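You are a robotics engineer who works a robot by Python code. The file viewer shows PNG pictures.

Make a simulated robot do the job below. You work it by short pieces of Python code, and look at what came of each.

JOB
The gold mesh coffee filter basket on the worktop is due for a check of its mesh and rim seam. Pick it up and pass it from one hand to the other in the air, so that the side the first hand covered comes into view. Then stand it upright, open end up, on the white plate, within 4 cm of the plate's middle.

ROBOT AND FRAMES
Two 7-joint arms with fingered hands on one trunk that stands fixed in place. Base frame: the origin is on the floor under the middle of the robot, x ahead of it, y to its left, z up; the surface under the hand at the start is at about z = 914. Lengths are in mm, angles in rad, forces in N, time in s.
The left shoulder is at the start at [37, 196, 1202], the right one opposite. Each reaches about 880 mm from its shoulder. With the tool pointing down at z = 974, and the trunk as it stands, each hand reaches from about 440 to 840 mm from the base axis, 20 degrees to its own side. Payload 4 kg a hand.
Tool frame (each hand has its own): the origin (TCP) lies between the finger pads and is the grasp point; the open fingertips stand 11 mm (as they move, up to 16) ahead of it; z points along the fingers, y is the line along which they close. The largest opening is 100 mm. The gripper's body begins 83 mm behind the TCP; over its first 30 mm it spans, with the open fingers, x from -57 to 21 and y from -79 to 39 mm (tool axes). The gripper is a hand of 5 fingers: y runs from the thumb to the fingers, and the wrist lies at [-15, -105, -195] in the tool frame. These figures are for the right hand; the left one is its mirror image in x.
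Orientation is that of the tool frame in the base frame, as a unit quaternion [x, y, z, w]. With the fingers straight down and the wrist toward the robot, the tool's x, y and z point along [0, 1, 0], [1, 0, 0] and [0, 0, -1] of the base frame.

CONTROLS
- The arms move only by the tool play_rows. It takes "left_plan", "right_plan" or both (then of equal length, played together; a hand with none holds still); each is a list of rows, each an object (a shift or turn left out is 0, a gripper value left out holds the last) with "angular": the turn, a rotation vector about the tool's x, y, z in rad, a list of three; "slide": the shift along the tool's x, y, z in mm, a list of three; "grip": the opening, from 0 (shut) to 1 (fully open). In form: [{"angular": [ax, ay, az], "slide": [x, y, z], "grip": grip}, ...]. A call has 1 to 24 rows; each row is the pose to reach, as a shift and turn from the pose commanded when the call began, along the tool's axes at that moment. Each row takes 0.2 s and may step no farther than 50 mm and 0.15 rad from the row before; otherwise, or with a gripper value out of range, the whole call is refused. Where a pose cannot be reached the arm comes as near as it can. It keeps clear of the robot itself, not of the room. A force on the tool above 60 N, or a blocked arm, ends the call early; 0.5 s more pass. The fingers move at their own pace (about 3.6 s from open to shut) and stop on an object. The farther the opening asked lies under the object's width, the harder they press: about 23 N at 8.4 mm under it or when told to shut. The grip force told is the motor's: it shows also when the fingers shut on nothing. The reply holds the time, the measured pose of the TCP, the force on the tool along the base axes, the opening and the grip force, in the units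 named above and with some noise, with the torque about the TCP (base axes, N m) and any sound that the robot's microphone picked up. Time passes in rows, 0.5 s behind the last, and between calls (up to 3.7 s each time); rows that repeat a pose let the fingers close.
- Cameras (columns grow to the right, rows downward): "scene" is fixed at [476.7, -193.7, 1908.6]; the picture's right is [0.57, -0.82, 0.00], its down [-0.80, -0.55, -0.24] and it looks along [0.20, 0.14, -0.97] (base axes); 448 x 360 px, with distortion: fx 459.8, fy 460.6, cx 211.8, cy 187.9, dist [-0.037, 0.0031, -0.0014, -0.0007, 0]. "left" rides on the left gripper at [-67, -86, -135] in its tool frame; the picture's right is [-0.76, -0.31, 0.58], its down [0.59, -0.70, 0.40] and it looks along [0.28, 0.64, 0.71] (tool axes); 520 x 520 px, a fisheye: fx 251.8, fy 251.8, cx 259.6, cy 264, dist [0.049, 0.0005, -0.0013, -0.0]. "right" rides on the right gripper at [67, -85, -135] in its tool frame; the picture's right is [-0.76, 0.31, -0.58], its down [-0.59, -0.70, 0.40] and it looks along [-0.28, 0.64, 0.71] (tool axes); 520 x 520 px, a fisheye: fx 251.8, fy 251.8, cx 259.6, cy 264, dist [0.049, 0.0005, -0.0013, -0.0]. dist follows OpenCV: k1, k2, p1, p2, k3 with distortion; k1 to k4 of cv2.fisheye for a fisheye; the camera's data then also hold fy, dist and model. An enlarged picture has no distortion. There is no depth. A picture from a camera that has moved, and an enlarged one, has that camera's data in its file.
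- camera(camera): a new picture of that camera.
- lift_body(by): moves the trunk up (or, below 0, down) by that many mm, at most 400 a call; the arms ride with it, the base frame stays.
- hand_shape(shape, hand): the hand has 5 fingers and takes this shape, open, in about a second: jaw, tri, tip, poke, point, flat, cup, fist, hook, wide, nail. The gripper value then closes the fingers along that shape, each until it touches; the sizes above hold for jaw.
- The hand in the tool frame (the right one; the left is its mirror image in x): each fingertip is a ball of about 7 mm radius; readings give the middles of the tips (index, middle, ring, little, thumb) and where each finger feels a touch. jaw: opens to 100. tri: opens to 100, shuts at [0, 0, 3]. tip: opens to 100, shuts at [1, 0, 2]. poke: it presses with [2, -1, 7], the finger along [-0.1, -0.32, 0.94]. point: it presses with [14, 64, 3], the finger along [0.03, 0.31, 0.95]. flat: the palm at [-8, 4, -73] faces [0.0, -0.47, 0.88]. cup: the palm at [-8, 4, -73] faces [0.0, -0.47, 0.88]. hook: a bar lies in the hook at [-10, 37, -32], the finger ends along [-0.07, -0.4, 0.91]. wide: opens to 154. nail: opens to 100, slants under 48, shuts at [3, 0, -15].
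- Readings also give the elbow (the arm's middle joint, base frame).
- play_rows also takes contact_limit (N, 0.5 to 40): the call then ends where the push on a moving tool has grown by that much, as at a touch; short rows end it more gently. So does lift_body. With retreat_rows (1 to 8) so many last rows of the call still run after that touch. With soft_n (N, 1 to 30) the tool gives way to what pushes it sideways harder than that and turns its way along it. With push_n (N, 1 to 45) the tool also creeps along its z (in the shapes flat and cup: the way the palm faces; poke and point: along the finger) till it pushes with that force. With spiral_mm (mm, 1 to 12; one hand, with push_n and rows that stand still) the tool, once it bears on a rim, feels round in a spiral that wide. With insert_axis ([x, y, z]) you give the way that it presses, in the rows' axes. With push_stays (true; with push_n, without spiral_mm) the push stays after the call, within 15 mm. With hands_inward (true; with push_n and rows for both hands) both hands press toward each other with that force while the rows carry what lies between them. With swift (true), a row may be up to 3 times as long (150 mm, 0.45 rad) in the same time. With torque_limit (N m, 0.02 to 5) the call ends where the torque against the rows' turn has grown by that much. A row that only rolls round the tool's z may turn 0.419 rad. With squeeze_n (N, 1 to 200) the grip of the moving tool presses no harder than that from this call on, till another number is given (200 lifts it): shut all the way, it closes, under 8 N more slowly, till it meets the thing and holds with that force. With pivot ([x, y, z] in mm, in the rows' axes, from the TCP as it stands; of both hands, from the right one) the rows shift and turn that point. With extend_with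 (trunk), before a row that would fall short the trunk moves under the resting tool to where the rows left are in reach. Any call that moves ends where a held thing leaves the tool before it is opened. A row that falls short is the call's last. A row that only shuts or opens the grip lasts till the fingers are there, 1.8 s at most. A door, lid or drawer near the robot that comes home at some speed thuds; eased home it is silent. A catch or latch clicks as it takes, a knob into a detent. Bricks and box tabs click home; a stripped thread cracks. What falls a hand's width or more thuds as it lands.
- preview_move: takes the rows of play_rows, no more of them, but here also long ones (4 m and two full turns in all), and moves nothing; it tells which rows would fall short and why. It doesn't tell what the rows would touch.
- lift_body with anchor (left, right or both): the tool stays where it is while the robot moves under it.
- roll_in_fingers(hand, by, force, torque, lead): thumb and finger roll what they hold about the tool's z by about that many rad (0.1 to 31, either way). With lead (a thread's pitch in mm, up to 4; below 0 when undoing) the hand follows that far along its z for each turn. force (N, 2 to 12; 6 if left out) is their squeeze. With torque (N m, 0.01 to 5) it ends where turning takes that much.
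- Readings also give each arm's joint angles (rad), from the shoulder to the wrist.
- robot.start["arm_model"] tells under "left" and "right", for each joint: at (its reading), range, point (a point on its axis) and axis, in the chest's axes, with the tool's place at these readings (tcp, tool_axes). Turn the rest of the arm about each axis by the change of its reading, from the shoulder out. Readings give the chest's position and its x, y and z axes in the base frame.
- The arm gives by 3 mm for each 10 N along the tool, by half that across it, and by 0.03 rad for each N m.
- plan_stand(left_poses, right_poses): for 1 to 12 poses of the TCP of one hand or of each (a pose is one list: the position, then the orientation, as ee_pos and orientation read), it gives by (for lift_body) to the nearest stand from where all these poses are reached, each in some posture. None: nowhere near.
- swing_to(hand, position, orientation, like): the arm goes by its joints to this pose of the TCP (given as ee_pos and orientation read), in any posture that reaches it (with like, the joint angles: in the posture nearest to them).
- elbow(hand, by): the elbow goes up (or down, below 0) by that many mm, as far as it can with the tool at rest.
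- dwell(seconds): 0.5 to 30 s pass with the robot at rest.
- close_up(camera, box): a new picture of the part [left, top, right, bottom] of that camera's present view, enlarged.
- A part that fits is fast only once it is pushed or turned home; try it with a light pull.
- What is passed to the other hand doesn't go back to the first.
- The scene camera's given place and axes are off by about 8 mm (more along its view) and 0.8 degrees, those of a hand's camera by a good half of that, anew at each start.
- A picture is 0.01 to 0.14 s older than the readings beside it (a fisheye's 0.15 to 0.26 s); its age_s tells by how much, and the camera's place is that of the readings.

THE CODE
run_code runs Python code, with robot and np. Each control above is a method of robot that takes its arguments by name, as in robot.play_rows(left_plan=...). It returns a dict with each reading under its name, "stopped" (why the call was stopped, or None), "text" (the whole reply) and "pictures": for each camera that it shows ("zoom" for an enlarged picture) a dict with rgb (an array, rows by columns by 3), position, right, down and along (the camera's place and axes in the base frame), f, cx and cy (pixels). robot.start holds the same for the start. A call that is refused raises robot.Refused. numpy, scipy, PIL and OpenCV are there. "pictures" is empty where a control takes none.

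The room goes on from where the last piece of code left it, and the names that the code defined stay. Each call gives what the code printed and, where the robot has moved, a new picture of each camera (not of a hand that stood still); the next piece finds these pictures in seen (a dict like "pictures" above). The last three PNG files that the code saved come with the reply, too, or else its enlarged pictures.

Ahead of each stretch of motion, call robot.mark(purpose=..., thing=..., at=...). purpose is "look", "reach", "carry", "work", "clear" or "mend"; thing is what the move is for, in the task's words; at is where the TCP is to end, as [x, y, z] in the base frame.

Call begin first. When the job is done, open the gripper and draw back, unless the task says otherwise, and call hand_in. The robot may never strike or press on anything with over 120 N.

Request:
begin()

```text
The code runs in /workdir/runs/start0.
t: 0.0
left_ee_pos: [486.1, 158.7, 1193.4]
left_orientation: [0.707, 0.707, -0.001, 0.0]
left_wrist_force: [-0.7, -0.3, -0.1]
left_torque: [-0.01, 0.01, 0.02]
left_width: 99.9
left_grasp_force: 0.0
left_shape: jaw
left_fingertips: [[-6.0, 55.1, 0.0], [11.3, 57.4, 3.3], [27.0, 57.1, 0.6], [43.1, 52.7, -20.6], [-0.5, -57.6, 2.5]]
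left_joint angles: [1.475, 0.714, -0.749, 2.065, 1.129, -2.011, 1.005]
left_elbow: [309.9, 406.1, 1183.7]
right_ee_pos: [526.9, -226.3, 1158.0]
right_orientation: [0.707, 0.707, 0.0, 0.0]
right_wrist_force: [0.4, 0.1, 0.5]
right_torque: [0.01, -0.02, 0.03]
right_width: 99.9
right_grasp_force: 0.1
right_shape: jaw
right_fingertips: [[6.1, 55.0, -0.6], [-10.4, 57.1, 4.5], [-28.7, 56.5, 0.5], [-42.5, 52.8, -21.1], [0.3, -57.7, 2.7]]
right_joint angles: [1.215, 0.73, -0.499, 1.972, 0.944, -1.976, 0.696]
right_elbow: [291.9, -414.6, 1121.3]
trunk travel left (down, up): [-400.0, 347.0]
chest position: [18.1, 1.8, 1202.3]
chest axes: [[0.9983, -0.0004, -0.0583], [0.0004, 1.0, 0.0], [0.0583, 0.0, 0.9983]]
at 0 s; pictures: scene, right, left
```

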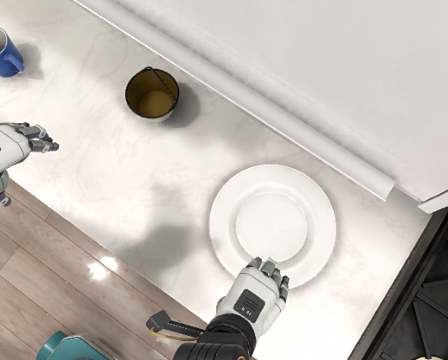

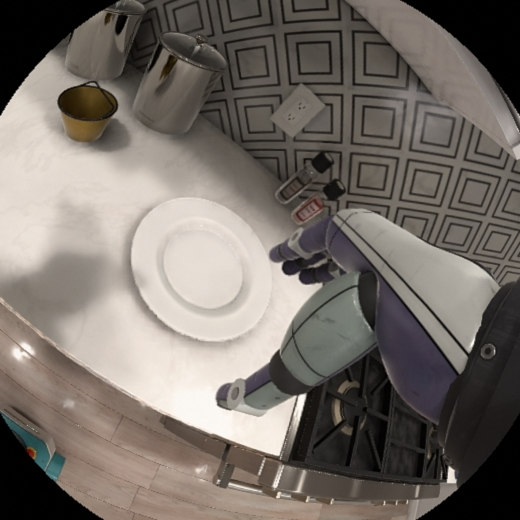

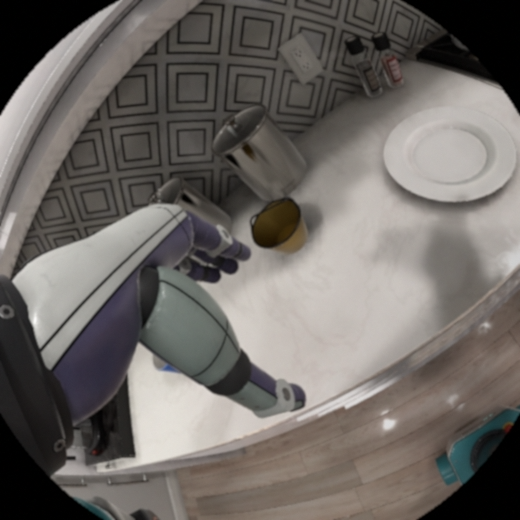

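```python
import numpy as np, cv2
from PIL import Image
print(robot.start.keys())
print(robot.start['arm_model'])
for k,v in robot.start['pictures'].items():
    print(k,{a:b for a,b in v.items() if a!='rgb'})
Z={}
Z['s']=robot.close_up(camera='scene',box=[112,55,192,135])
Z['r']=robot.close_up(camera='right',box=[42,65,132,155])
Z['l']=robot.close_up(camera='left',box=[235,180,325,270])
for k,v in Z.items():
    print(v['text'])
    p=v['pictures']['zoom']
    print(p['rgb'].shape,{a:b for a,b in p.items() if a!='rgb'})
```

```text
dict_keys(['stopped', 'text', 't', 'left_ee_pos', 'left_orientation', 'left_wrist_force', 'left_torque', 'left_width', 'left_grasp_force', 'left_shape', 'left_fingertips', 'left_joint angles', 'left_elbow', 'right_ee_pos', 'right_orientation', 'right_wrist_force', 'right_torque', 'right_width', 'right_grasp_force', 'right_shape', 'right_fingertips', 'right_joint angles', 'right_elbow', 'trunk travel left (down, up)', 'chest position', 'chest axes', 'pictures', 'arm_model'])
{'left': {'at': [1.47411, 0.71314, -0.74927, 2.06472, 1.12853, -2.0101, 1.00461], 'range': [[-1.15192, 2.96706], [-0.40143, 2.56563], [-2.56563, 2.56563], [0.03491, 2.51327], [-2.86234, 2.86234], [-2.00713, 2.00713], [-3.00197, 3.00197]], 'point': [[19.5, 125.2, 0.3], [19.5, 196.2, 0.3], [97.0, 263.6, -7.2], [293.5, 405.0, -3.8], [330.7, 337.7, 68.9], [351.3, 173.2, 206.4], [386.9, 173.2, 164.5]], 'axis': [[0.0, -1.0, 0.0], [0.0961, 0.0, 0.9954], [-0.7528, -0.6542, 0.0727], [0.4113, -0.5538, -0.724], [-0.0955, 0.7637, -0.6384], [-0.6433, -0.5368, -0.5459], [-0.6469, -0.0003, 0.7625]], 'slides': [False, False, False, False, False, False, False], 'tcp': [467.6, 158.2, 17.8], 'tool_axes': [[-0.0006, 1.0, -0.0001], [0.9983, 0.0006, 0.0578], [0.0578, -0.0001, -0.9983]]}, 'right':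 {'at': [1.21527, 0.7292, -0.49951, 1.97257, 0.94405, -1.97554, 0.69569], 'range': [[-1.15192, 2.96706], [-0.40143, 2.56563], [-2.56563, 2.56563], [0.03491, 2.51327], [-2.86234, 2.86234], [-2.00713, 2.00713], [-3.00197, 3.00197]], 'point': [[19.5, -125.2, 0.3], [19.5, -196.2, 0.3], [91.5, -264.8, -26.4], [277.8, -414.0, -67.0], [333.3, -368.7, 10.9], [394.2, -241.7, 173.9], [429.8, -241.7, 132.0]], 'axis': [[0.0, -1.0, 0.0], [-0.3476, 0.0, -0.9376], [0.6992, -0.6663, -0.2592], [-0.3819, -0.6546, 0.6524], [0.2829, 0.5893, 0.7568], [0.4885, -0.7675, 0.415], [0.6473, -0.0001, -0.7622]], 'slides': [False, False, False, False, False, False, False], 'tcp': [510.6, -226.8, -14.6], 'tool_axes': [[-0.0001, 1.0, -0.0002], [0.9983, 0.0001, 0.0583], [0.0583, -0.0002, -0.9983]]}}
scene {'position': array([ 476.7, -193.7, 1908.6]), 'right': array([ 0.57  , -0.8216,  0.    ]), 'down': array([-0.7974, -0.5532, -0.2412]), 'along': array([ 0.1982,  0.1375, -0.9705]), 'f': 459.8, 'cx': 211.8, 'cy': 187.9, 'fy': 460.6, 'dist': array([-0.037 ,  0.0031, -0.0014, -0.0007,  0.    ]), 'model': 'radial', 'age_s': 0.111}
right {'position': array([ 441.7, -160.5, 1292.8]), 'right': array([ 0.3077, -0.7559,  0.5778]), 'down': array([-0.7038, -0.5895, -0.3965]), 'along': array([ 0.6402, -0.2846, -0.7134]), 'f': 251.8, 'cx': 259.6, 'cy': 264.0, 'fy': 251.8, 'dist': array([ 0.049 ,  0.0005, -0.0013, -0.    ]), 'model': 'fisheye', 'age_s': 0.218}
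left {'position': array([ 401.7,   91.6, 1326.2]), 'right': array([-0.3069, -0.757 , -0.5769]), 'down': array([-0.7045,  0.5883, -0.397 ]), 'along': array([ 0.6399,  0.2845, -0.7138]), 'f': 251.8, 'cx': 259.6, 'cy': 264.0, 'fy': 251.8, 'dist': array([ 0.049 ,  0.0005, -0.0013, -0.    ]), 'model': 'fisheye', 'age_s': 0.209}
4.47 times; it has an f, cx and cy of its own
(358, 448, 3) {'position': array([ 476.7, -193.7, 1908.6]), 'right': array([ 0.57  , -0.8216,  0.    ]), 'down': array([-0.7974, -0.5532, -0.2412]), 'along': array([ 0.1982,  0.1375, -0.9705]), 'f': 2053.4, 'cx': 491.7, 'cy': 594.3, 'age_s': 0.111}
2.31 times; it has an f, cx and cy of its own
(520, 520, 3) {'position': array([ 441.7, -160.5, 1292.8]), 'right': array([ 0.3077, -0.7559,  0.5778]), 'down': array([-0.7038, -0.5895, -0.3965]), 'along': array([ 0.6402, -0.2846, -0.7134]), 'f': 582.8, 'cx': 858.6, 'cy': 797.3, 'age_s': 0.218}
5.50 times; it has an f, cx and cy of its own
(520, 520, 3) {'position': array([ 401.7,   91.6, 1326.2]), 'right': array([-0.3069, -0.757 , -0.5769]), 'down': array([-0.7045,  0.5883, -0.397 ]), 'along': array([ 0.6399,  0.2845, -0.7138]), 'f': 1383.8, 'cx': 140.4, 'cy': 486.5, 'age_s': 0.209}
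at 0 s; pictures: 002_zoom.png, 003_zoom.png, 004_zoom.png
```

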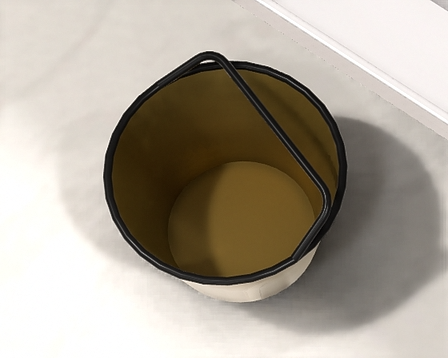

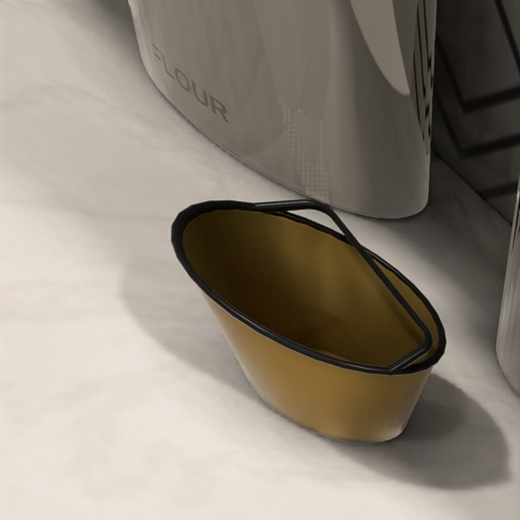

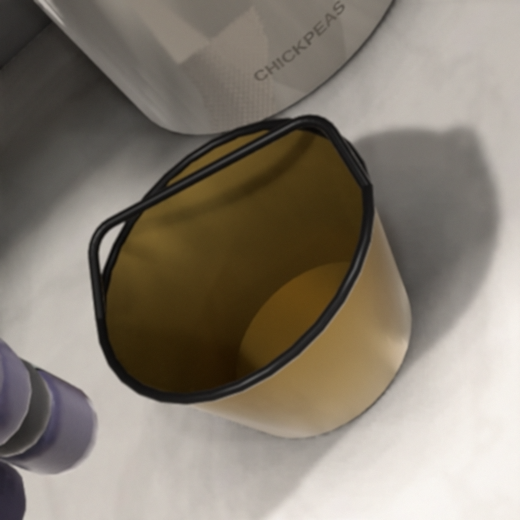

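```python
from scipy.optimize import least_squares
from scipy.spatial.transform import Rotation as Rot
def proj(p,P):
    P=np.atleast_2d(np.array(P,float))-p['position']
    c=np.stack([P@p['right'],P@p['down'],P@p['along']],1)
    fx=p['f'];fy=p.get('fy',fx)
    m=p.get('model')
    if m=='fisheye':
        r=np.hypot(c[:,0],c[:,1]);th=np.arctan2(r,c[:,2]);k=p['dist']
        td=th*(1+k[0]*th**2+k[1]*th**4+k[2]*th**6+k[3]*th**8)
        x=c[:,0]/r*td;y=c[:,1]/r*td
    else:
        x=c[:,0]/c[:,2];y=c[:,1]/c[:,2]
        if m=='radial':
            k1,k2,p1,p2,k3=p['dist'];r2=x*x+y*y;s=1+k1*r2+k2*r2**2+k3*r2**3
            x,y=x*s+2*p1*x*y+p2*(r2+2*x*x),y*s+p1*(r2+2*y*y)+2*p2*x*y
    return np.stack([fx*x+p['cx'],fy*y+p['cy']],1)
def ray(p,uv):
    fx=p['f'];fy=p.get('fy',fx);m=p.get('model')
    x=(uv[0]-p['cx'])/fx;y=(uv[1]-p['cy'])/fy
    if m=='fisheye':
        td=np.hypot(x,y);k=p['dist'];th=td
        for i in range(30): th=td/(1+k[0]*th**2+k[1]*th**4+k[2]*th**6+k[3]*th**8)
        c=np.array([x/td*np.sin(th),y/td*np.sin(th),np.cos(th)])
    elif m=='radial':
        K=np.array([[fx,0,p['cx']],[0,fy,p['cy']],[0,0,1]])
        q=cv2.undistortPoints(np.array([[uv]],float),K,p['dist'])[0,0];c=np.array([q[0],q[1],1])
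    else: c=np.array([x,y,1])
    d=c[0]*p['right']+c[1]*p['down']+c[2]*p['along']
    return d/np.linalg.norm(d)
def onz(p,uv,z):
    d=ray(p,uv);return p['position']+d*(z-p['position'][2])/d[2]
def tri(obs):
    A=np.zeros((3,3));b=np.zeros(3)
    for p,uv in obs:
        d=ray(p,uv);M=np.eye(3)-np.outer(d,d);A+=M;b+=M@p['position']
    X=np.linalg.solve(A,b)
    return X,[round(float(np.linalg.norm(np.cross(X-p['position'],ray(p,uv)))),1) for p,uv in obs]
np.set_printoptions(precision=3,suppress=True,linewidth=150)
zs,zr,zl=[Z[k]['pictures']['zoom'] for k in 'srl']
S0=robot.start['pictures']
# handle features
print('corner left',tri([(zs,(208,55)),(zr,(322,205)),(zl,(97,233))]))
print('corner right',tri([(zs,(327,198)),(zr,(429,343)),(zl,(318,120))]))
print('root right',tri([(zs,(293,260)),(zr,(390,369)),(zl,(366,187))]))
print('root left',tri([(zs,(160,84)),(zr,(256,207)),(zl,(100,318))]))
rim={'s':[(108,170),(118,129),(142,97),(240,65),(285,78),(322,108),(341,150),(341,185),(312,245),(270,273),(225,281),(180,274),(140,249),(114,212)],
'r':[(177,232),(190,210),(220,204),(290,217),(350,242),(400,277),(432,315),(442,345),(428,364),(380,371),(320,356),(260,328),(210,292),(185,261)],
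'l':[(101,330),(114,368),(140,391),(180,399),(230,389),(290,355),(335,303),(360,255),(369,210),(355,155),(270,124),(220,139),(170,175),(128,225),(107,275)]}
PZ={'s':zs,'r':zr,'l':zl}
def circ(P):
    P=np.array(P)[:,:2];A=np.c_[2*P,np.ones(len(P))];s=np.linalg.lstsq(A,(P**2).sum(1),rcond=None)[0]
    r=np.sqrt(s[2]+s[0]**2+s[1]**2);return np.r_[s[:2],r,np.std(np.linalg.norm(P-s[:2],axis=1))]
for z in (975,985,995,1005):
    print(z,[circ([onz(PZ[k],u,z) for u in rim[k]]) for k in 'srl'])
bot={'s':[(168,228),(180,195),(205,171),(240,161),(280,170),(305,192),(300,275),(275,295),(240,302),(205,295)],
'r':[(265,400),(290,421),(320,435),(360,443),(390,440),(403,432)],
'l':[(270,434),(300,437),(340,427),(380,397),(405,360),(411,330),(237,365),(250,325),(285,285),(335,263)]}
for z in (908,914,920):
    print(z,[circ([onz(PZ[k],u,z) for u in bot[k]]) for k in 'srl'])
for k in S0: Image.fromarray(S0[k]['rgb']).resize((S0[k]['rgb'].shape[1]*2,S0[k]['rgb'].shape[0]*2),Image.LANCZOS).save(f'start_{k}.png')
```

```text
corner left (array([810.446, 197.106, 999.754]), [7.5, 7.4, 0.6])
corner right (array([782.545, 106.96 , 996.089]), [6.5, 6.5, 0.2])
root right (array([751.267, 106.151, 986.601]), [6.1, 7.2, 1.4])
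root left (array([789.394, 215.631, 984.173]), [5.9, 5.9, 0.2])
975 [array([769.201, 169.365,  58.193,   0.328]), array([784.321, 165.754,  58.571,   0.655]), array([780.482, 163.568,  58.448,   0.445])]
985 [array([766.068, 165.476,  57.569,   0.324]), array([773.54 , 155.488,  56.728,   0.635]), array([769.696, 161.519,  56.783,   0.432])]
995 [array([762.935, 161.587,  56.946,   0.321]), array([762.758, 145.222,  54.885,   0.614]), array([758.911, 159.47 ,  55.119,   0.42 ])]
1005 [array([759.802, 157.699,  56.323,   0.317]), array([751.977, 134.956,  53.042,   0.593]), array([748.126, 157.421,  53.455,   0.407])]
908 [array([767.811, 167.622,  39.746,   0.386]), array([780.649, 160.754,  39.707,   0.411]), array([776.136, 162.581,  40.11 ,   0.318])]
914 [array([766.066, 165.455,  39.508,   0.384]), array([775.363, 155.745,  39.088,   0.405]), array([770.764, 161.563,  39.535,   0.313])]
920 [array([764.32 , 163.289,  39.27 ,   0.381]), array([770.078, 150.736,  38.469,   0.398]), array([765.392, 160.544,  38.959,   0.309])]
at 0 s; pictures: start_scene.png, start_right.png, start_left.png
```

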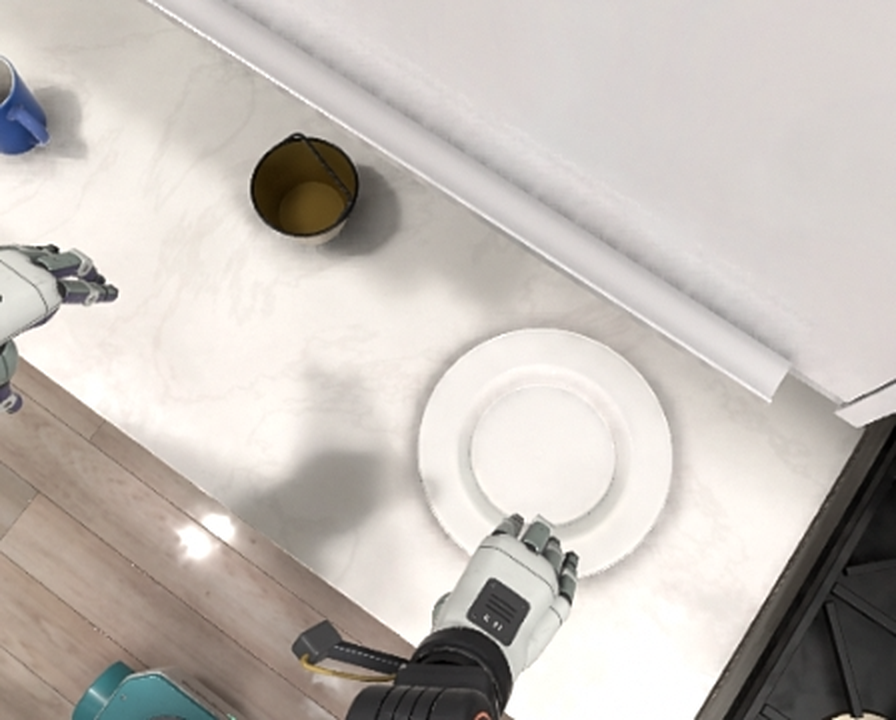

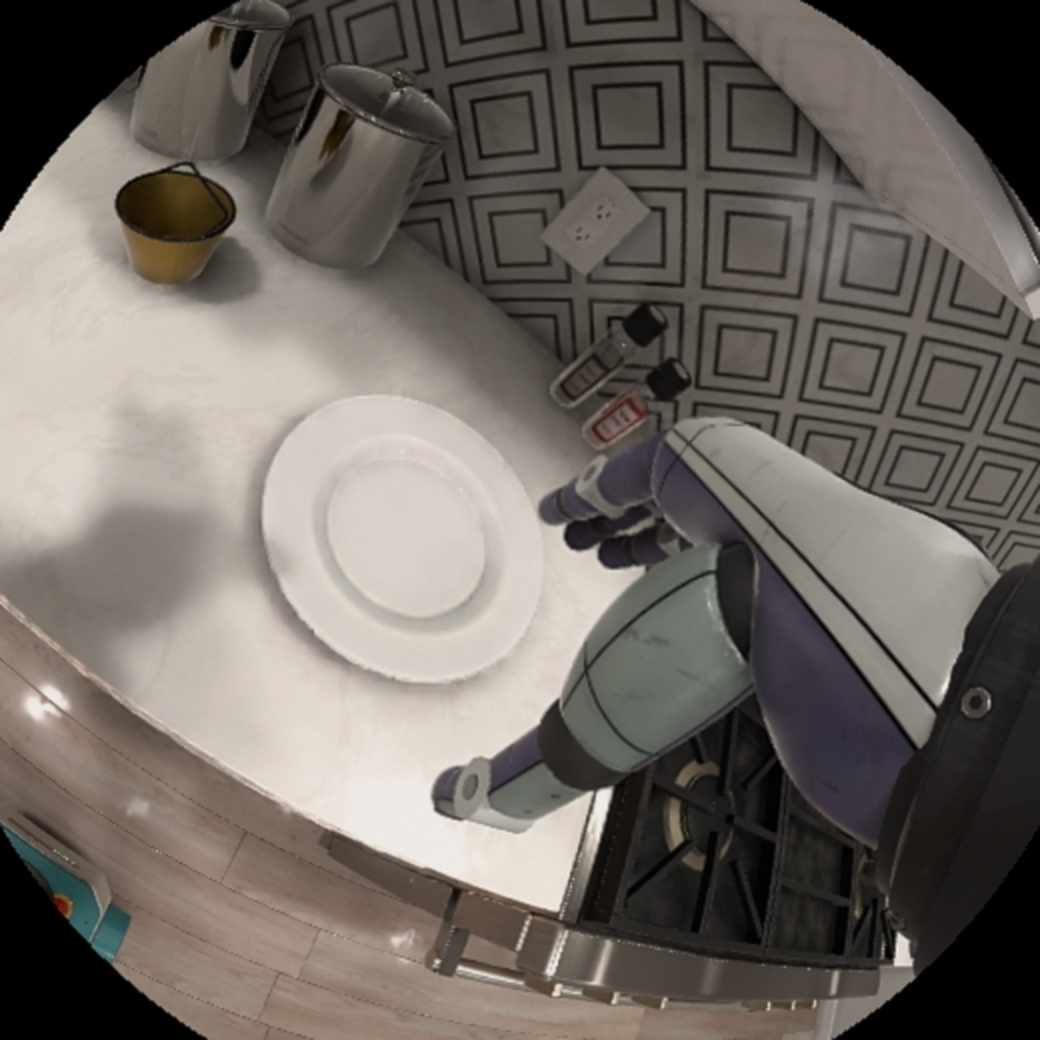

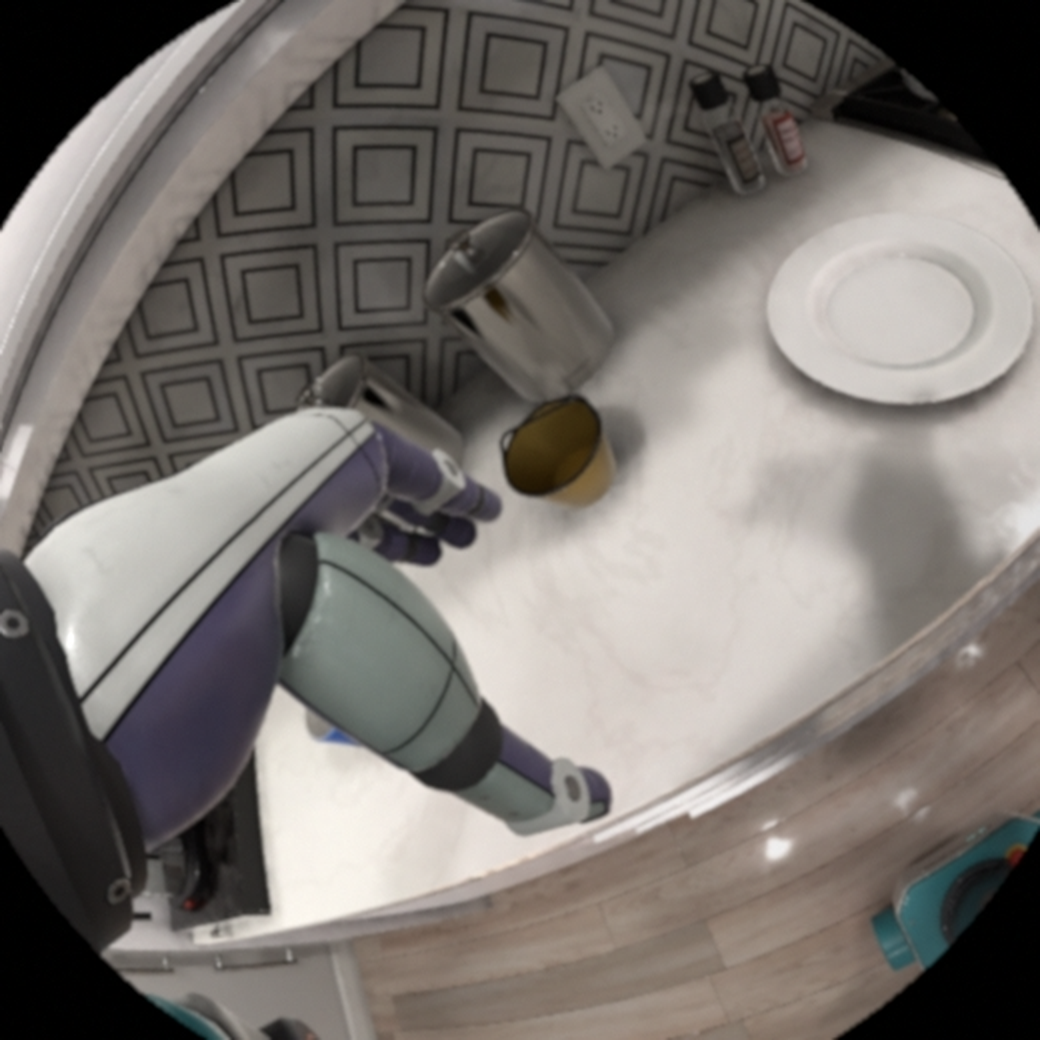

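```python
s,r,l=S0['scene'],S0['right'],S0['left']
h=lambda L:[(u/2-0.25,v/2-0.25) for u,v in L]
outer={'scene':h([(418,450),(440,380),(490,340),(545,328),(610,345),(655,390),(673,455),(655,520),(610,565),(440,525)]),
'right':h([(262,520),(285,440),(330,403),(380,395),(450,415),(510,475),(543,560),(525,635),(480,673),(430,682),(360,662),(295,605)]),
'left':h([(768,315),(790,258),(840,222),(900,212),(970,228),(1020,270),(1031,320),(990,380),(915,402),(840,392),(785,355)])}
inner={'scene':h([(471,455),(492,405),(543,384),(595,405),(616,455),(595,505),(492,505)]),
'right':h([(327,525),(345,477),(390,459),(450,483),(484,550),(470,597),(420,617),(360,593)]),
'left':h([(829,310),(850,270),(900,255),(950,272),(974,310),(955,348),(905,364),(850,347)])}
for z in (925,935,945): print(z,[circ([onz(S0[k],u,z) for u in outer[k]]) for k in outer])
for z in (914,920,926): print(z,[circ([onz(S0[k],u,z) for u in inner[k]]) for k in outer])
print('canister1',circ([onz(r,u,914) for u in h([(267,215),(280,243),(310,262),(345,268),(375,260)])]),circ([onz(l,u,914) for u in h([(525,398),(560,393),(590,375),(612,345)])]))
print('canister2',circ([onz(r,u,914) for u in h([(132,130),(150,150),(185,159),(220,159),(243,148)])]))
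print('can top',tri([(r,(201,39)),(l,(231,124))]))
print('mug',onz(s,(5,75),914),onz(s,(22,68),950),onz(s,(3,35),1010))
print('counter edge',onz(s,(10,178),914),onz(s,(170,293),914),onz(r,(0,298),914),onz(r,(280,454),914))
for z in (1350,1400,1450): print('cabinet',z,onz(s,(75,0),z),onz(s,(385,200),z),onz(r,(516,157),z))
print(tri([(s,(385,200)),(r,(516,157))]))
C0=np.array([769.,161.,985.])
SL=np.arctan2(56.5-39.5,71)
def pinch(C,az,depth=16,tilt=SL):
    a=np.radians(az);o=np.array([np.cos(a),np.sin(a),0]);up=np.array([0,0,1.])
    p=C+o*(56.5-depth*np.tan(SL))-up*depth
    z=-up*np.cos(tilt)-o*np.sin(tilt);y=-o*np.cos(tilt)+up*np.sin(tilt)
    return p,Rot.from_matrix(np.c_[np.cross(y,z),y,z])
for az in (90,100,110,120,125,130,140,160):
    p,R=pinch(C0,az)
    print(az,p,robot.plan_stand(left_poses=[list(p)+list(R.as_quat())])['text'])
```

```text
925 [array([ 685.068, -209.334,  138.36 ,    1.085]), array([ 701.856, -217.087,  139.248,    2.106]), array([ 702.242, -221.837,  139.53 ,    1.219])]
935 [array([ 682.95 , -209.175,  136.953,    1.073]), array([ 694.783, -215.549,  135.462,    2.049]), array([ 694.751, -214.024,  136.053,    1.188])]
945 [array([ 680.832, -209.016,  135.547,    1.062]), array([ 687.71 , -214.01 ,  131.676,    1.992]), array([ 687.26 , -206.212,  132.575,    1.158])]
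914 [array([ 682.527, -209.871,   78.954,    0.914]), array([ 695.253, -216.851,   77.877,    0.568]), array([ 694.82 , -218.965,   77.973,    1.408])]
920 [array([ 681.285, -209.774,   78.477,    0.908]), array([ 691.237, -215.959,   76.644,    0.559]), array([ 690.553, -214.444,   76.838,    1.388])]
926 [array([ 680.043, -209.676,   78.001,    0.903]), array([ 687.221, -215.066,   75.41 ,    0.55 ]), array([ 686.286, -209.923,   75.703,    1.367])]
canister1 [978.354  92.782  76.579   0.919] [992.765  92.762  88.885   0.76 ]
canister2 [981.881 360.027  81.399   0.888]
can top (array([ 992.316,  100.927, 1120.059]), [5.5, 5.5])
mug [625.827 512.14  914.   ] [656.415 465.504 950.   ] [ 682.619  512.707 1010.   ]
counter edge [439.118 333.945 914.   ] [ 441.543 -110.563  914.   ] [449.099   8.829 914.   ] [ 453.72 -493.06  914.  ]
cabinet 1350 [ 704.228  197.938 1350.   ] [ 701.419 -301.558 1350.   ] [ 633.901 -292.509 1350.   ]
cabinet 1400 [ 683.862  162.883 1400.   ] [ 681.304 -291.904 1400.   ] [ 801.909 -407.902 1400.   ]
cabinet 1450 [ 663.496  127.828 1450.   ] [ 661.19  -282.249 1450.   ] [ 969.916 -523.294 1450.   ]
(array([ 687.07 , -310.998, 1364.295]), [14.9, 14.9])
90 [769.    213.669 969.   ] by: None
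100 [759.854 212.869 969.   ] by: None
110 [750.986 210.493 969.   ] by: None
120 [742.665 206.613 969.   ] by: -300.0
125 [738.79  204.144 969.   ] by: -200.0
130 [735.145 201.347 969.   ] by: -200.0
140 [728.653 194.855 969.   ] by: -200.0
160 [719.507 179.014 969.   ] by: -100.0
at 0 s; pictures: scene
```

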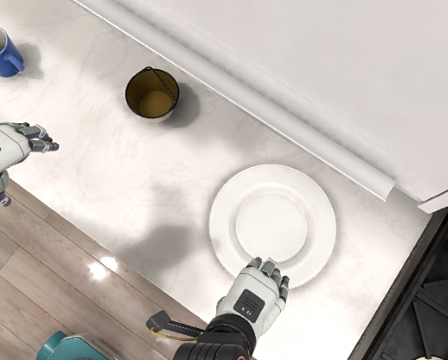

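```python
AM=robot.start['arm_model']; last=robot.start
def fk(hand,q,st=None,full=False):
    st=st or last
    m=AM[hand];R=np.eye(3);t=np.zeros(3);pts=[]
    for i in range(7):
        p=np.array(m['point'][i]);a=np.array(m['axis'][i]);a=a/np.linalg.norm(a)
        pts.append(R@p+t)
        Ri=Rot.from_rotvec(a*(q[i]-m['at'][i])).as_matrix()
        t=t+R@(p-Ri@p);R=R@Ri
    P=R@np.array(m['tcp'])+t;T=R@np.array(m['tool_axes']).T
    Cx=np.array(st['chest axes']).T;cp=np.array(st['chest position'])
    if full: return Cx@P+cp,Cx@T,[Cx@p+cp for p in pts]
    return Cx@P+cp,Cx@T
def ik(hand,p,R,q0=None,st=None):
    st=st or last
    q0=np.array(st[hand+'_joint angles'] if q0 is None else q0);rg=np.array(AM[hand]['range'])
    q0=np.clip(q0,rg[:,0]+1e-3,rg[:,1]-1e-3)
    def f(q):
        P,T=fk(hand,q,st);return np.r_[P-p,300*(Rot.from_matrix(T)*R.inv()).as_rotvec(),0.5*(q-q0)]
    s=least_squares(f,q0,bounds=(rg[:,0],rg[:,1]));return s.x,np.linalg.norm(s.fun[:6])
print(fk('left',last['left_joint angles'],full=True))
def cur(hand,st=None):
    st=st or last
    return np.array(st[hand+'_ee_pos'],float),Rot.from_quat(st[hand+'_orientation'])
def row(base,p,R,g=None):
    d={'slide':[float(v) for v in base[1].inv().apply(np.array(p)-base[0])],'angular':[float(v) for v in (base[1].inv()*R).as_rotvec()]}
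    if g is not None:d['grip']=float(g)
    return d
for tilt in (0,SL,0.45):
  for az in (110,120,130,140,150,160,180):
    p,R=pinch(C0,az,tilt=tilt)
    q,e=ik('left',p,R)
    print(round(tilt,2),az,q,round(e,1),'|',robot.preview_move(left_plan=[row(cur('left'),p,R)])['text'])
```

```text
(array([ 485.838,  160.28 , 1193.198]), array([[-0.001,  1.   , -0.   ],
       [ 1.   ,  0.001,  0.   ],
       [ 0.   , -0.   , -1.   ]]), [array([  37.634,  126.992, 1201.463]), array([  37.663,  197.992, 1201.463]), array([ 114.574,  265.428, 1189.534]), array([ 310.879,  406.922, 1181.672]), array([ 352.186,  339.633, 1252.128]), array([ 380.646,  175.139, 1388.223]), array([ 413.759,  175.178, 1344.331])])
0 110 [ 1.505  0.224 -0.707  0.184  1.353 -1.375 -1.37 ] 31.8 | left hand would fall short: row 1 (row 1: the arm is stretched; short by 34.0 mm and 0.122 rad; no clear posture reaches the last pose from here; it does with the tool turned by [0.175, -0.489, 0.0] rad about the base axes; with extend_with the robot looks for a place from which the rows are in reach)
left fingertips at the last pose, as now bent (base frame): [[764.0, 157.0, 969.0], [781.0, 161.0, 965.0], [797.0, 166.0, 969.0], [809.0, 175.0, 990.0], [731.0, 265.0, 966.0]]
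0 120 [ 1.499  0.212 -0.631  0.185  1.25  -1.318 -1.217] 9.9 | left hand would fall short: row 1 (row 1: the arm is stretched; short by 12.0 mm and 0.035 rad; the last pose is in reach with the trunk moved by -100.0 mm; with extend_with the robot looks for a place from which the rows are in reach)
left fingertips at the last pose, as now bent (base frame): [[765.0, 156.0, 969.0], [781.0, 163.0, 965.0], [796.0, 170.0, 969.0], [806.0, 182.0, 990.0], [713.0, 257.0, 966.0]]
0 130 [ 1.355  0.336 -0.712  0.589  1.252 -1.282 -0.834] 0.0 | every row is in reach
left fingertips at the last pose, as now bent (base frame): [[766.0, 155.0, 969.0], [780.0, 165.0, 965.0], [794.0, 175.0, 969.0], [802.0, 188.0, 990.0], [698.0, 246.0, 966.0]]
0 140 [ 1.278  0.424 -0.778  0.855  1.192 -1.223 -0.496] 0.0 | every row is in reach
left fingertips at the last pose, as now bent (base frame): [[767.0, 155.0, 969.0], [779.0, 167.0, 965.0], [791.0, 179.0, 969.0], [797.0, 194.0, 990.0], [684.0, 232.0, 966.0]]
0 150 [ 1.25   0.476 -0.849  1.02   1.102 -1.18  -0.186] 0.0 | every row is in reach
left fingertips at the last pose, as now bent (base frame): [[768.0, 155.0, 969.0], [778.0, 168.0, 965.0], [787.0, 183.0, 969.0], [791.0, 198.0, 990.0], [673.0, 216.0, 966.0]]
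0 160 [ 1.246  0.501 -0.917  1.13   0.989 -1.173  0.11 ] 0.0 | every row is in reach
left fingertips at the last pose, as now bent (base frame): [[769.0, 154.0, 969.0], [777.0, 170.0, 965.0], [783.0, 185.0, 969.0], [784.0, 201.0, 990.0], [665.0, 199.0, 966.0]]
0 180 [ 1.269  0.475 -1.019  1.225  0.762 -1.267  0.624] 0.0 | every row is in reach
left fingertips at the last pose, as now bent (base frame): [[771.0, 155.0, 969.0], [773.0, 172.0, 965.0], [774.0, 189.0, 969.0], [769.0, 204.0, 990.0], [658.0, 161.0, 966.0]]
0.24 110 [ 1.45   0.27  -0.528  0.184  1.437 -1.37  -1.48 ] 28.4 | left hand would fall short: row 1 (row 1: the arm is stretched; short by 29.0 mm and 0.105 rad; the last pose is in reach with the trunk moved by -200.0 mm; with extend_with the robot looks for a place from which the rows are in reach)
left fingertips at the last pose, as now bent (base frame): [[763.0, 158.0, 982.0], [780.0, 161.0, 979.0], [796.0, 167.0, 983.0], [807.0, 181.0, 1002.0], [732.0, 263.0, 953.0]]
0.24 120 [ 1.441  0.265 -0.498  0.194  1.39  -1.288 -1.351] 0.6 | every row is in reach
left fingertips at the last pose, as now bent (base frame): [[764.0, 157.0, 982.0], [780.0, 163.0, 979.0], [795.0, 172.0, 983.0], [803.0, 188.0, 1002.0], [715.0, 255.0, 953.0]]
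0.24 130 [ 1.186  0.429 -0.563  0.811  1.351 -1.177 -0.866] 0.0 | every row is in reach
left fingertips at the last pose, as now bent (base frame): [[765.0, 156.0, 982.0], [780.0, 165.0, 979.0], [793.0, 176.0, 983.0], [798.0, 193.0, 1002.0], [699.0, 244.0, 953.0]]
0.24 140 [ 1.113  0.516 -0.658  1.06   1.259 -1.048 -0.523] 0.0 | every row is in reach
left fingertips at the last pose, as now bent (base frame): [[766.0, 156.0, 982.0], [779.0, 167.0, 979.0], [790.0, 180.0, 983.0], [792.0, 198.0, 1002.0], [686.0, 231.0, 953.0]]
0.24 150 [ 1.105  0.587 -0.789  1.23   1.113 -0.95  -0.154] 0.0 | every row is in reach
left fingertips at the last pose, as now bent (base frame): [[766.0, 155.0, 982.0], [777.0, 169.0, 979.0], [786.0, 183.0, 983.0], [785.0, 201.0, 1002.0], [675.0, 215.0, 953.0]]
0.24 160 [ 1.125  0.622 -0.904  1.346  0.912 -0.933  0.221] 0.0 | every row is in reach
left fingertips at the last pose, as now bent (base frame): [[767.0, 155.0, 982.0], [776.0, 170.0, 979.0], [782.0, 186.0, 983.0], [778.0, 203.0, 1002.0], [667.0, 198.0, 953.0]]
0.24 180 [ 1.17   0.573 -1.033  1.444  0.546 -1.12   0.803] 0.0 | every row is in reach
left fingertips at the last pose, as now bent (base frame): [[770.0, 155.0, 982.0], [772.0, 172.0, 979.0], [772.0, 189.0, 983.0], [763.0, 204.0, 1002.0], [660.0, 161.0, 953.0]]
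0.45 110 [ 1.39   0.304 -0.406  0.184  1.562 -1.377 -1.58 ] 29.3 | left hand would fall short: row 1 (row 1: the arm is stretched; short by 27.0 mm and 0.105 rad; the last pose is in reach with the trunk moved by -150.0 mm; with extend_with the robot looks for a place from which the rows are in reach)
left fingertips at the last pose, as now bent (base frame): [[762.0, 162.0, 993.0], [779.0, 164.0, 990.0], [795.0, 171.0, 994.0], [804.0, 189.0, 1011.0], [733.0, 258.0, 941.0]]
0.45 120 [ 1.285  0.333 -0.35   0.39   1.504 -1.279 -1.384] 0.0 | every row is in reach
left fingertips at the last pose, as now bent (base frame): [[762.0, 161.0, 993.0], [779.0, 166.0, 990.0], [793.0, 175.0, 994.0], [799.0, 195.0, 1011.0], [717.0, 251.0, 941.0]]
0.45 130 [ 1.046  0.436 -0.382  0.899  1.44  -1.101 -0.989] 0.0 | every row is in reach
left fingertips at the last pose, as now bent (base frame): [[762.0, 160.0, 993.0], [777.0, 168.0, 990.0], [790.0, 179.0, 994.0], [793.0, 199.0, 1011.0], [702.0, 240.0, 941.0]]
0.45 140 [ 0.957  0.532 -0.504  1.16   1.336 -0.901 -0.643] 0.0 | every row is in reach
left fingertips at the last pose, as now bent (base frame): [[763.0, 158.0, 993.0], [776.0, 169.0, 990.0], [786.0, 183.0, 994.0], [786.0, 203.0, 1011.0], [689.0, 228.0, 941.0]]
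0.45 150 [ 0.979  0.655 -0.748  1.341  1.143 -0.702 -0.178] 0.0 | every row is in reach
left fingertips at the last pose, as now bent (base frame): [[763.0, 157.0, 993.0], [775.0, 170.0, 990.0], [782.0, 185.0, 994.0], [778.0, 205.0, 1011.0], [679.0, 213.0, 941.0]]
0.45 160 [ 1.029  0.706 -0.919  1.466  0.778 -0.676  0.357] 0.0 | every row is in reach
left fingertips at the last pose, as now bent (base frame): [[764.0, 156.0, 993.0], [773.0, 171.0, 990.0], [778.0, 187.0, 994.0], [770.0, 206.0, 1011.0], [671.0, 196.0, 941.0]]
0.45 180 [ 1.071  0.629 -1.035  1.571  0.275 -0.993  0.98 ] 0.0 | every row is in reach
left fingertips at the last pose, as now bent (base frame): [[766.0, 155.0, 993.0], [769.0, 172.0, 990.0], [768.0, 189.0, 994.0], [755.0, 204.0, 1011.0], [665.0, 161.0, 941.0]]
at 0 s; pictures: scene
```

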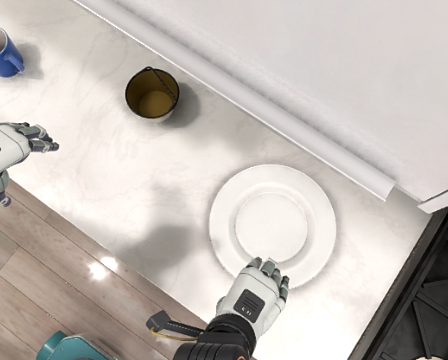

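```python
pL,RL=pinch(C0,125)
robot.mark(purpose='reach',thing='gold mesh coffee filter basket',at=[float(v) for v in pL])
last=robot.hand_shape(shape='tri',hand='left')
print(last['text'])
```

```text
t: 0.9
left_ee_pos: [486.1, 158.7, 1193.4]
left_orientation: [0.707, 0.707, -0.001, 0.0]
left_wrist_force: [-0.7, -0.2, 0.5]
left_torque: [0.02, -0.01, -0.01]
left_width: 99.9
left_grasp_force: 0.1
left_shape: tri
left_fingertips: [[-9.5, 54.8, -0.1], [8.5, 57.4, 5.0], [23.6, -15.4, -34.4], [34.8, -13.3, -41.0], [-0.5, -57.6, 2.5]]
left_joint angles: [1.475, 0.714, -0.749, 2.065, 1.129, -2.011, 1.005]
left_elbow: [309.9, 406.1, 1183.7]
right_ee_pos: [526.9, -226.3, 1157.9]
right_orientation: [0.707, 0.707, 0.0, 0.0]
right_wrist_force: [0.3, -0.5, 0.3]
right_torque: [0.01, 0.01, -0.01]
right_width: 99.9
right_grasp_force: 0.1
right_shape: jaw
right_fingertips: [[6.1, 55.0, -0.6], [-10.4, 57.1, 4.5], [-28.7, 56.5, 0.5], [-42.5, 52.8, -21.1], [0.3, -57.7, 2.7]]
right_joint angles: [1.215, 0.73, -0.499, 1.972, 0.944, -1.976, 0.696]
right_elbow: [291.9, -414.6, 1121.3]
trunk travel left (down, up): [-400.0, 347.0]
chest position: [18.2, 1.8, 1202.3]
chest axes: [[0.9983, -0.0003, -0.0583], [0.0003, 1.0, 0.0], [0.0583, 0.0, 0.9983]]
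at 1 s; pictures: scene
```

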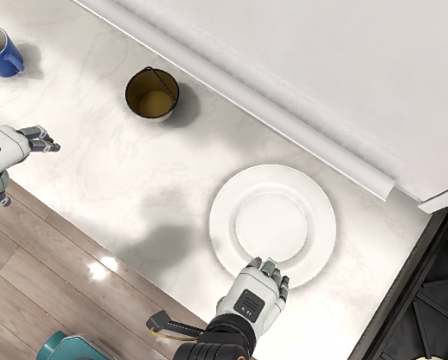

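```python
a=robot.close_up(camera='left',box=[100,180,340,420])
b=robot.close_up(camera='scene',box=[0,105,100,215])
```

```text
at 1 s; pictures: 038_zoom.png, 039_zoom.png
```

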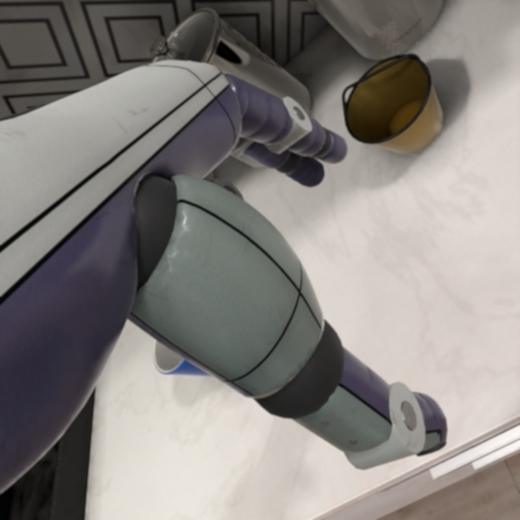

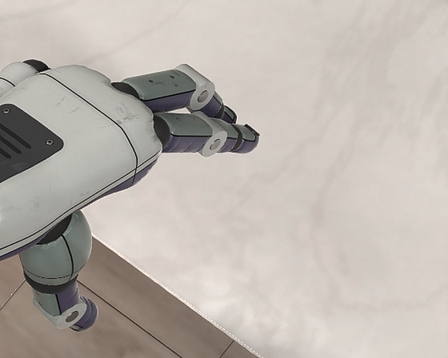

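```python
from scipy.spatial.transform import Slerp
def pinch2(C,az,hand,depth=12,roll=10,tilt=SL):
    p,R=pinch(C,az,depth,tilt)
    back=-R.apply([0,0,1.])
    return p,R*Rot.from_rotvec([0,np.radians(roll)*(1 if hand=='left' else -1),0]),back
def ease(n): return [(1-np.cos(np.pi*(i+1)/n))/2 for i in range(n)]
def bez(P,t):
    P=[np.array(p,float) for p in P]
    while len(P)>1: P=[a*(1-t)+b*t for a,b in zip(P[:-1],P[1:])]
    return P[0]
CMD={'left':cur('left'),'right':cur('right')}
def path(hand,pts,R,n,g=None):
    b=CMD[hand];sl=Slerp([0,1],Rot.concatenate([b[1],R]))
    rows=[row(b,bez([b[0]]+list(pts),t),sl(min(1,t)),g) for t in ease(n)]
    S=np.array([[0,0,0]]+[r['slide'] for r in rows]);A=np.array([[0,0,0]]+[r['angular'] for r in rows])
    print(hand,'max step',np.linalg.norm(np.diff(S,axis=0),axis=1).max().round(1),np.linalg.norm(np.diff(A,axis=0),axis=1).max().round(3))
    return rows
pL,RL,bL=pinch2(C0,125,'left')
pre=pL+45*bL
rows=path('left',[pre+np.array([-40,0,90]),pre],RL,14,0.36)
pv=robot.preview_move(left_plan=rows);print(pv['text'])
if 'every row is in reach' in pv['text']:
    robot.mark(purpose='reach',thing='gold mesh coffee filter basket',at=[float(v) for v in pL])
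    last=robot.play_rows(left_plan=rows);CMD['left']=(pre,RL)
    print(last['text'],pre,RL.as_quat())
```

```text
left max step 37.6 0.109
every row is in reach
left fingertips at the last pose, as now bent (base frame): [[756.0, 164.0, 1028.0], [772.0, 173.0, 1028.0], [733.0, 243.0, 1051.0], [740.0, 249.0, 1059.0], [700.0, 259.0, 1001.0]]
t: 4.3
left_ee_pos: [732.4, 213.9, 1017.6]
left_orientation: [0.94, 0.307, 0.121, 0.085]
left_wrist_force: [-0.5, 0.2, 0.4]
left_torque: [0.0, -0.02, -0.02]
left_width: 37.1
left_grasp_force: 0.1
left_shape: tri
left_fingertips: [[-8.7, 25.6, 4.1], [8.0, 25.0, 3.6], [24.1, -17.3, -41.3], [33.5, -15.5, -48.9], [-0.4, -25.6, 3.4]]
left_joint angles: [1.258, 0.581, -0.805, 1.004, 1.484, -1.073, -0.841]
left_elbow: [322.7, 367.6, 1111.8]
right_ee_pos: [527.2, -225.0, 1158.1]
right_orientation: [0.707, 0.707, 0.0, -0.001]
right_wrist_force: [0.1, 0.2, 0.3]
right_torque: [-0.02, -0.01, 0.0]
right_width: 99.9
right_grasp_force: 0.1
right_shape: jaw
right_fingertips: [[6.1, 55.0, -0.6], [-10.4, 57.1, 4.5], [-28.7, 56.5, 0.5], [-42.5, 52.8, -21.1], [0.3, -57.7, 2.7]]
right_joint angles: [1.213, 0.73, -0.501, 1.974, 0.942, -1.976, 0.696]
right_elbow: [291.9, -414.6, 1121.3]
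left joints allow a turn about the tool's z of: [0.524, -2.793]
trunk travel left (down, up): [-400.0, 347.0]
chest position: [19.3, -0.3, 1203.1]
chest axes: [[0.9983, 0.0001, -0.0581], [-0.0001, 1.0, 0.0], [0.0581, 0.0, 0.9983]] [ 732.231  213.512 1016.763] [0.94  0.307 0.118 0.085]
at 4 s; pictures: scene, left
```

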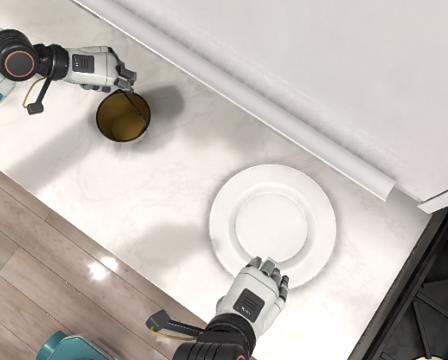

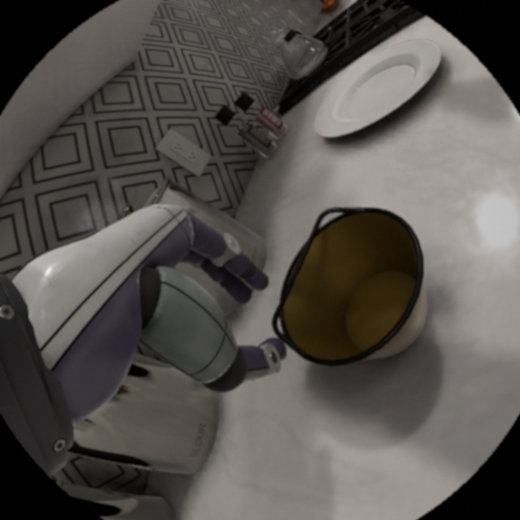

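```python
Z2={}
Z2['s']=robot.close_up(camera='scene',box=[83,72,163,152])['pictures']['zoom']
Z2['l']=robot.close_up(camera='left',box=[225,170,445,390])['pictures']['zoom']
rr=robot.camera(camera='right')['pictures']['right']
c=onz(seen['scene'],(123,116),985);print(c)
u=proj(rr,c-[0,0,30])[0];print(u)
Z2['r']=robot.close_up(camera='right',box=[int(u[0]-45),int(u[1]-45),int(u[0]+45),int(u[1]+45)])['pictures']['zoom']
```

```text
[687.171 185.35  985.   ]
[ 40.204 125.478]
Traceback (most recent call last):
  File "code8", line 8, in <module>
    Z2['r']=robot.close_up(camera='right',box=[int(u[0]-45),int(u[1]-45),int(u[0]+45),int(u[1]+45)])['pictures']['zoom']
            ~~~~~~~~~~~~~~^^^^^^^^^^^^^^^^^^^^^^^^^^^^^^^^^^^^^^^^^^^^^^^^^^^^^^^^^^^^^^^^^^^^^^^^^^
Refused: -4 is not a number from 0 to 520
at 4 s; pictures: 043_zoom.png, 044_zoom.png
```

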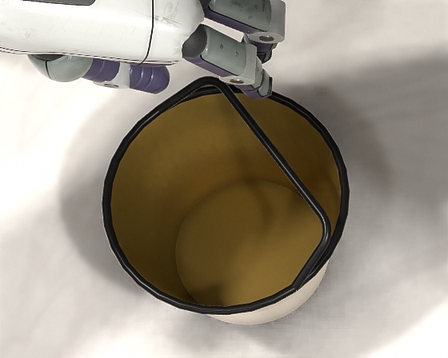

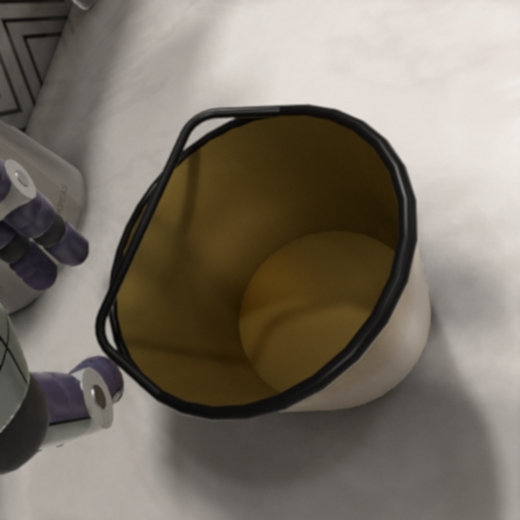

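```python
rim2={'s':[(107,200),(114,163),(133,129),(156,110),(285,102),(320,131),(340,168),(344,205),(336,236),(290,289),(255,305),(215,309),(175,300),(138,276),(115,242)],
'l':[(300,109),(340,117),(375,140),(400,177),(409,220),(402,268),(380,318),(345,361),(300,394),(255,409),(215,412),(180,405),(118,262),(140,208),(200,142),(240,121)]}
for z in (980,985,990):
    print(z,[circ([onz(Z2[k],u,z) for u in rim2[k]]) for k in 'sl'])
bot2={'s':[(176,250),(184,218),(208,192),(245,180),(280,186),(240,323),(275,318),(300,302)],
'l':[(239,320),(247,282),(275,249),(320,232),(360,233),(250,360),(275,389),(340,408),(385,390),(415,358),(430,315)]}
for z in (909,914,919):
    print(z,[circ([onz(Z2[k],u,z) for u in bot2[k]]) for k in 'sl'])
print('corner left',tri([(zl,(97,233)),(Z2['l'],(100,330))]),tri([(Z2['s'],(211,81)),(Z2['l'],(100,330))]))
print('corner right',tri([(Z2['s'],(326,226)),(Z2['l'],(198,117))]))
print('roots',onz(Z2['l'],(279,109),986),onz(Z2['s'],(296,287),986),onz(Z2['s'],(160,107),986))
P,R=cur('left')
tips=R.apply(np.array(last['left_fingertips']))+P
print(tips)
for k in 'sl':
    im=cv2.resize(Z2[k]['rgb'],None,fx=2,fy=2,interpolation=cv2.INTER_CUBIC)
    for t,u in zip(tips,proj(Z2[k],tips)):
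        rad=7*Z2[k]['f']/((t-Z2[k]['position'])@Z2[k]['along'])
        cv2.circle(im,(int(u[0]*2),int(u[1]*2)),int(rad*2),(255,0,0),1)
    for u in rim2[k]+bot2[k]: cv2.circle(im,(int(u[0]*2),int(u[1]*2)),2,(0,255,0),-1)
    Image.fromarray(im).save(f'ov_{k}.png')
```

```text
980 [array([688.66 , 187.408,  57.522,   0.579]), array([700.057, 177.056,  59.394,   0.236])]
985 [array([687.519, 185.356,  57.212,   0.575]), array([696.182, 179.906,  57.163,   0.227])]
990 [array([686.378, 183.304,  56.902,   0.572]), array([692.306, 182.755,  54.932,   0.218])]
909 [array([688.416, 187.776,  39.32 ,   0.551]), array([699.69 , 177.143,  40.83 ,   0.682])]
914 [array([687.357, 185.868,  39.123,   0.548]), array([697.172, 178.999,  39.83 ,   0.666])]
919 [array([686.298, 183.96 ,  38.927,   0.545]), array([694.654, 180.855,  38.83 ,   0.649])]
corner left (array([809.343, 200.832, 970.158]), [23.3, 23.3]) (array([ 726.349,  218.562, 1007.019]), [0.7, 0.7])
corner right (array([ 700.569,  130.846, 1003.484]), [2.0, 2.0])
roots [679.484 125.171 986.   ] [669.968 129.177 986.   ] [706.561 239.535 986.   ]
[[ 740.995  187.945 1018.148]
 [ 753.583  198.45  1021.414]
 [ 730.065  245.63  1057.268]
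 [ 736.293  250.466 1066.605]
 [ 718.786  233.773 1008.284]]
at 4 s; pictures: ov_s.png, ov_l.png
```

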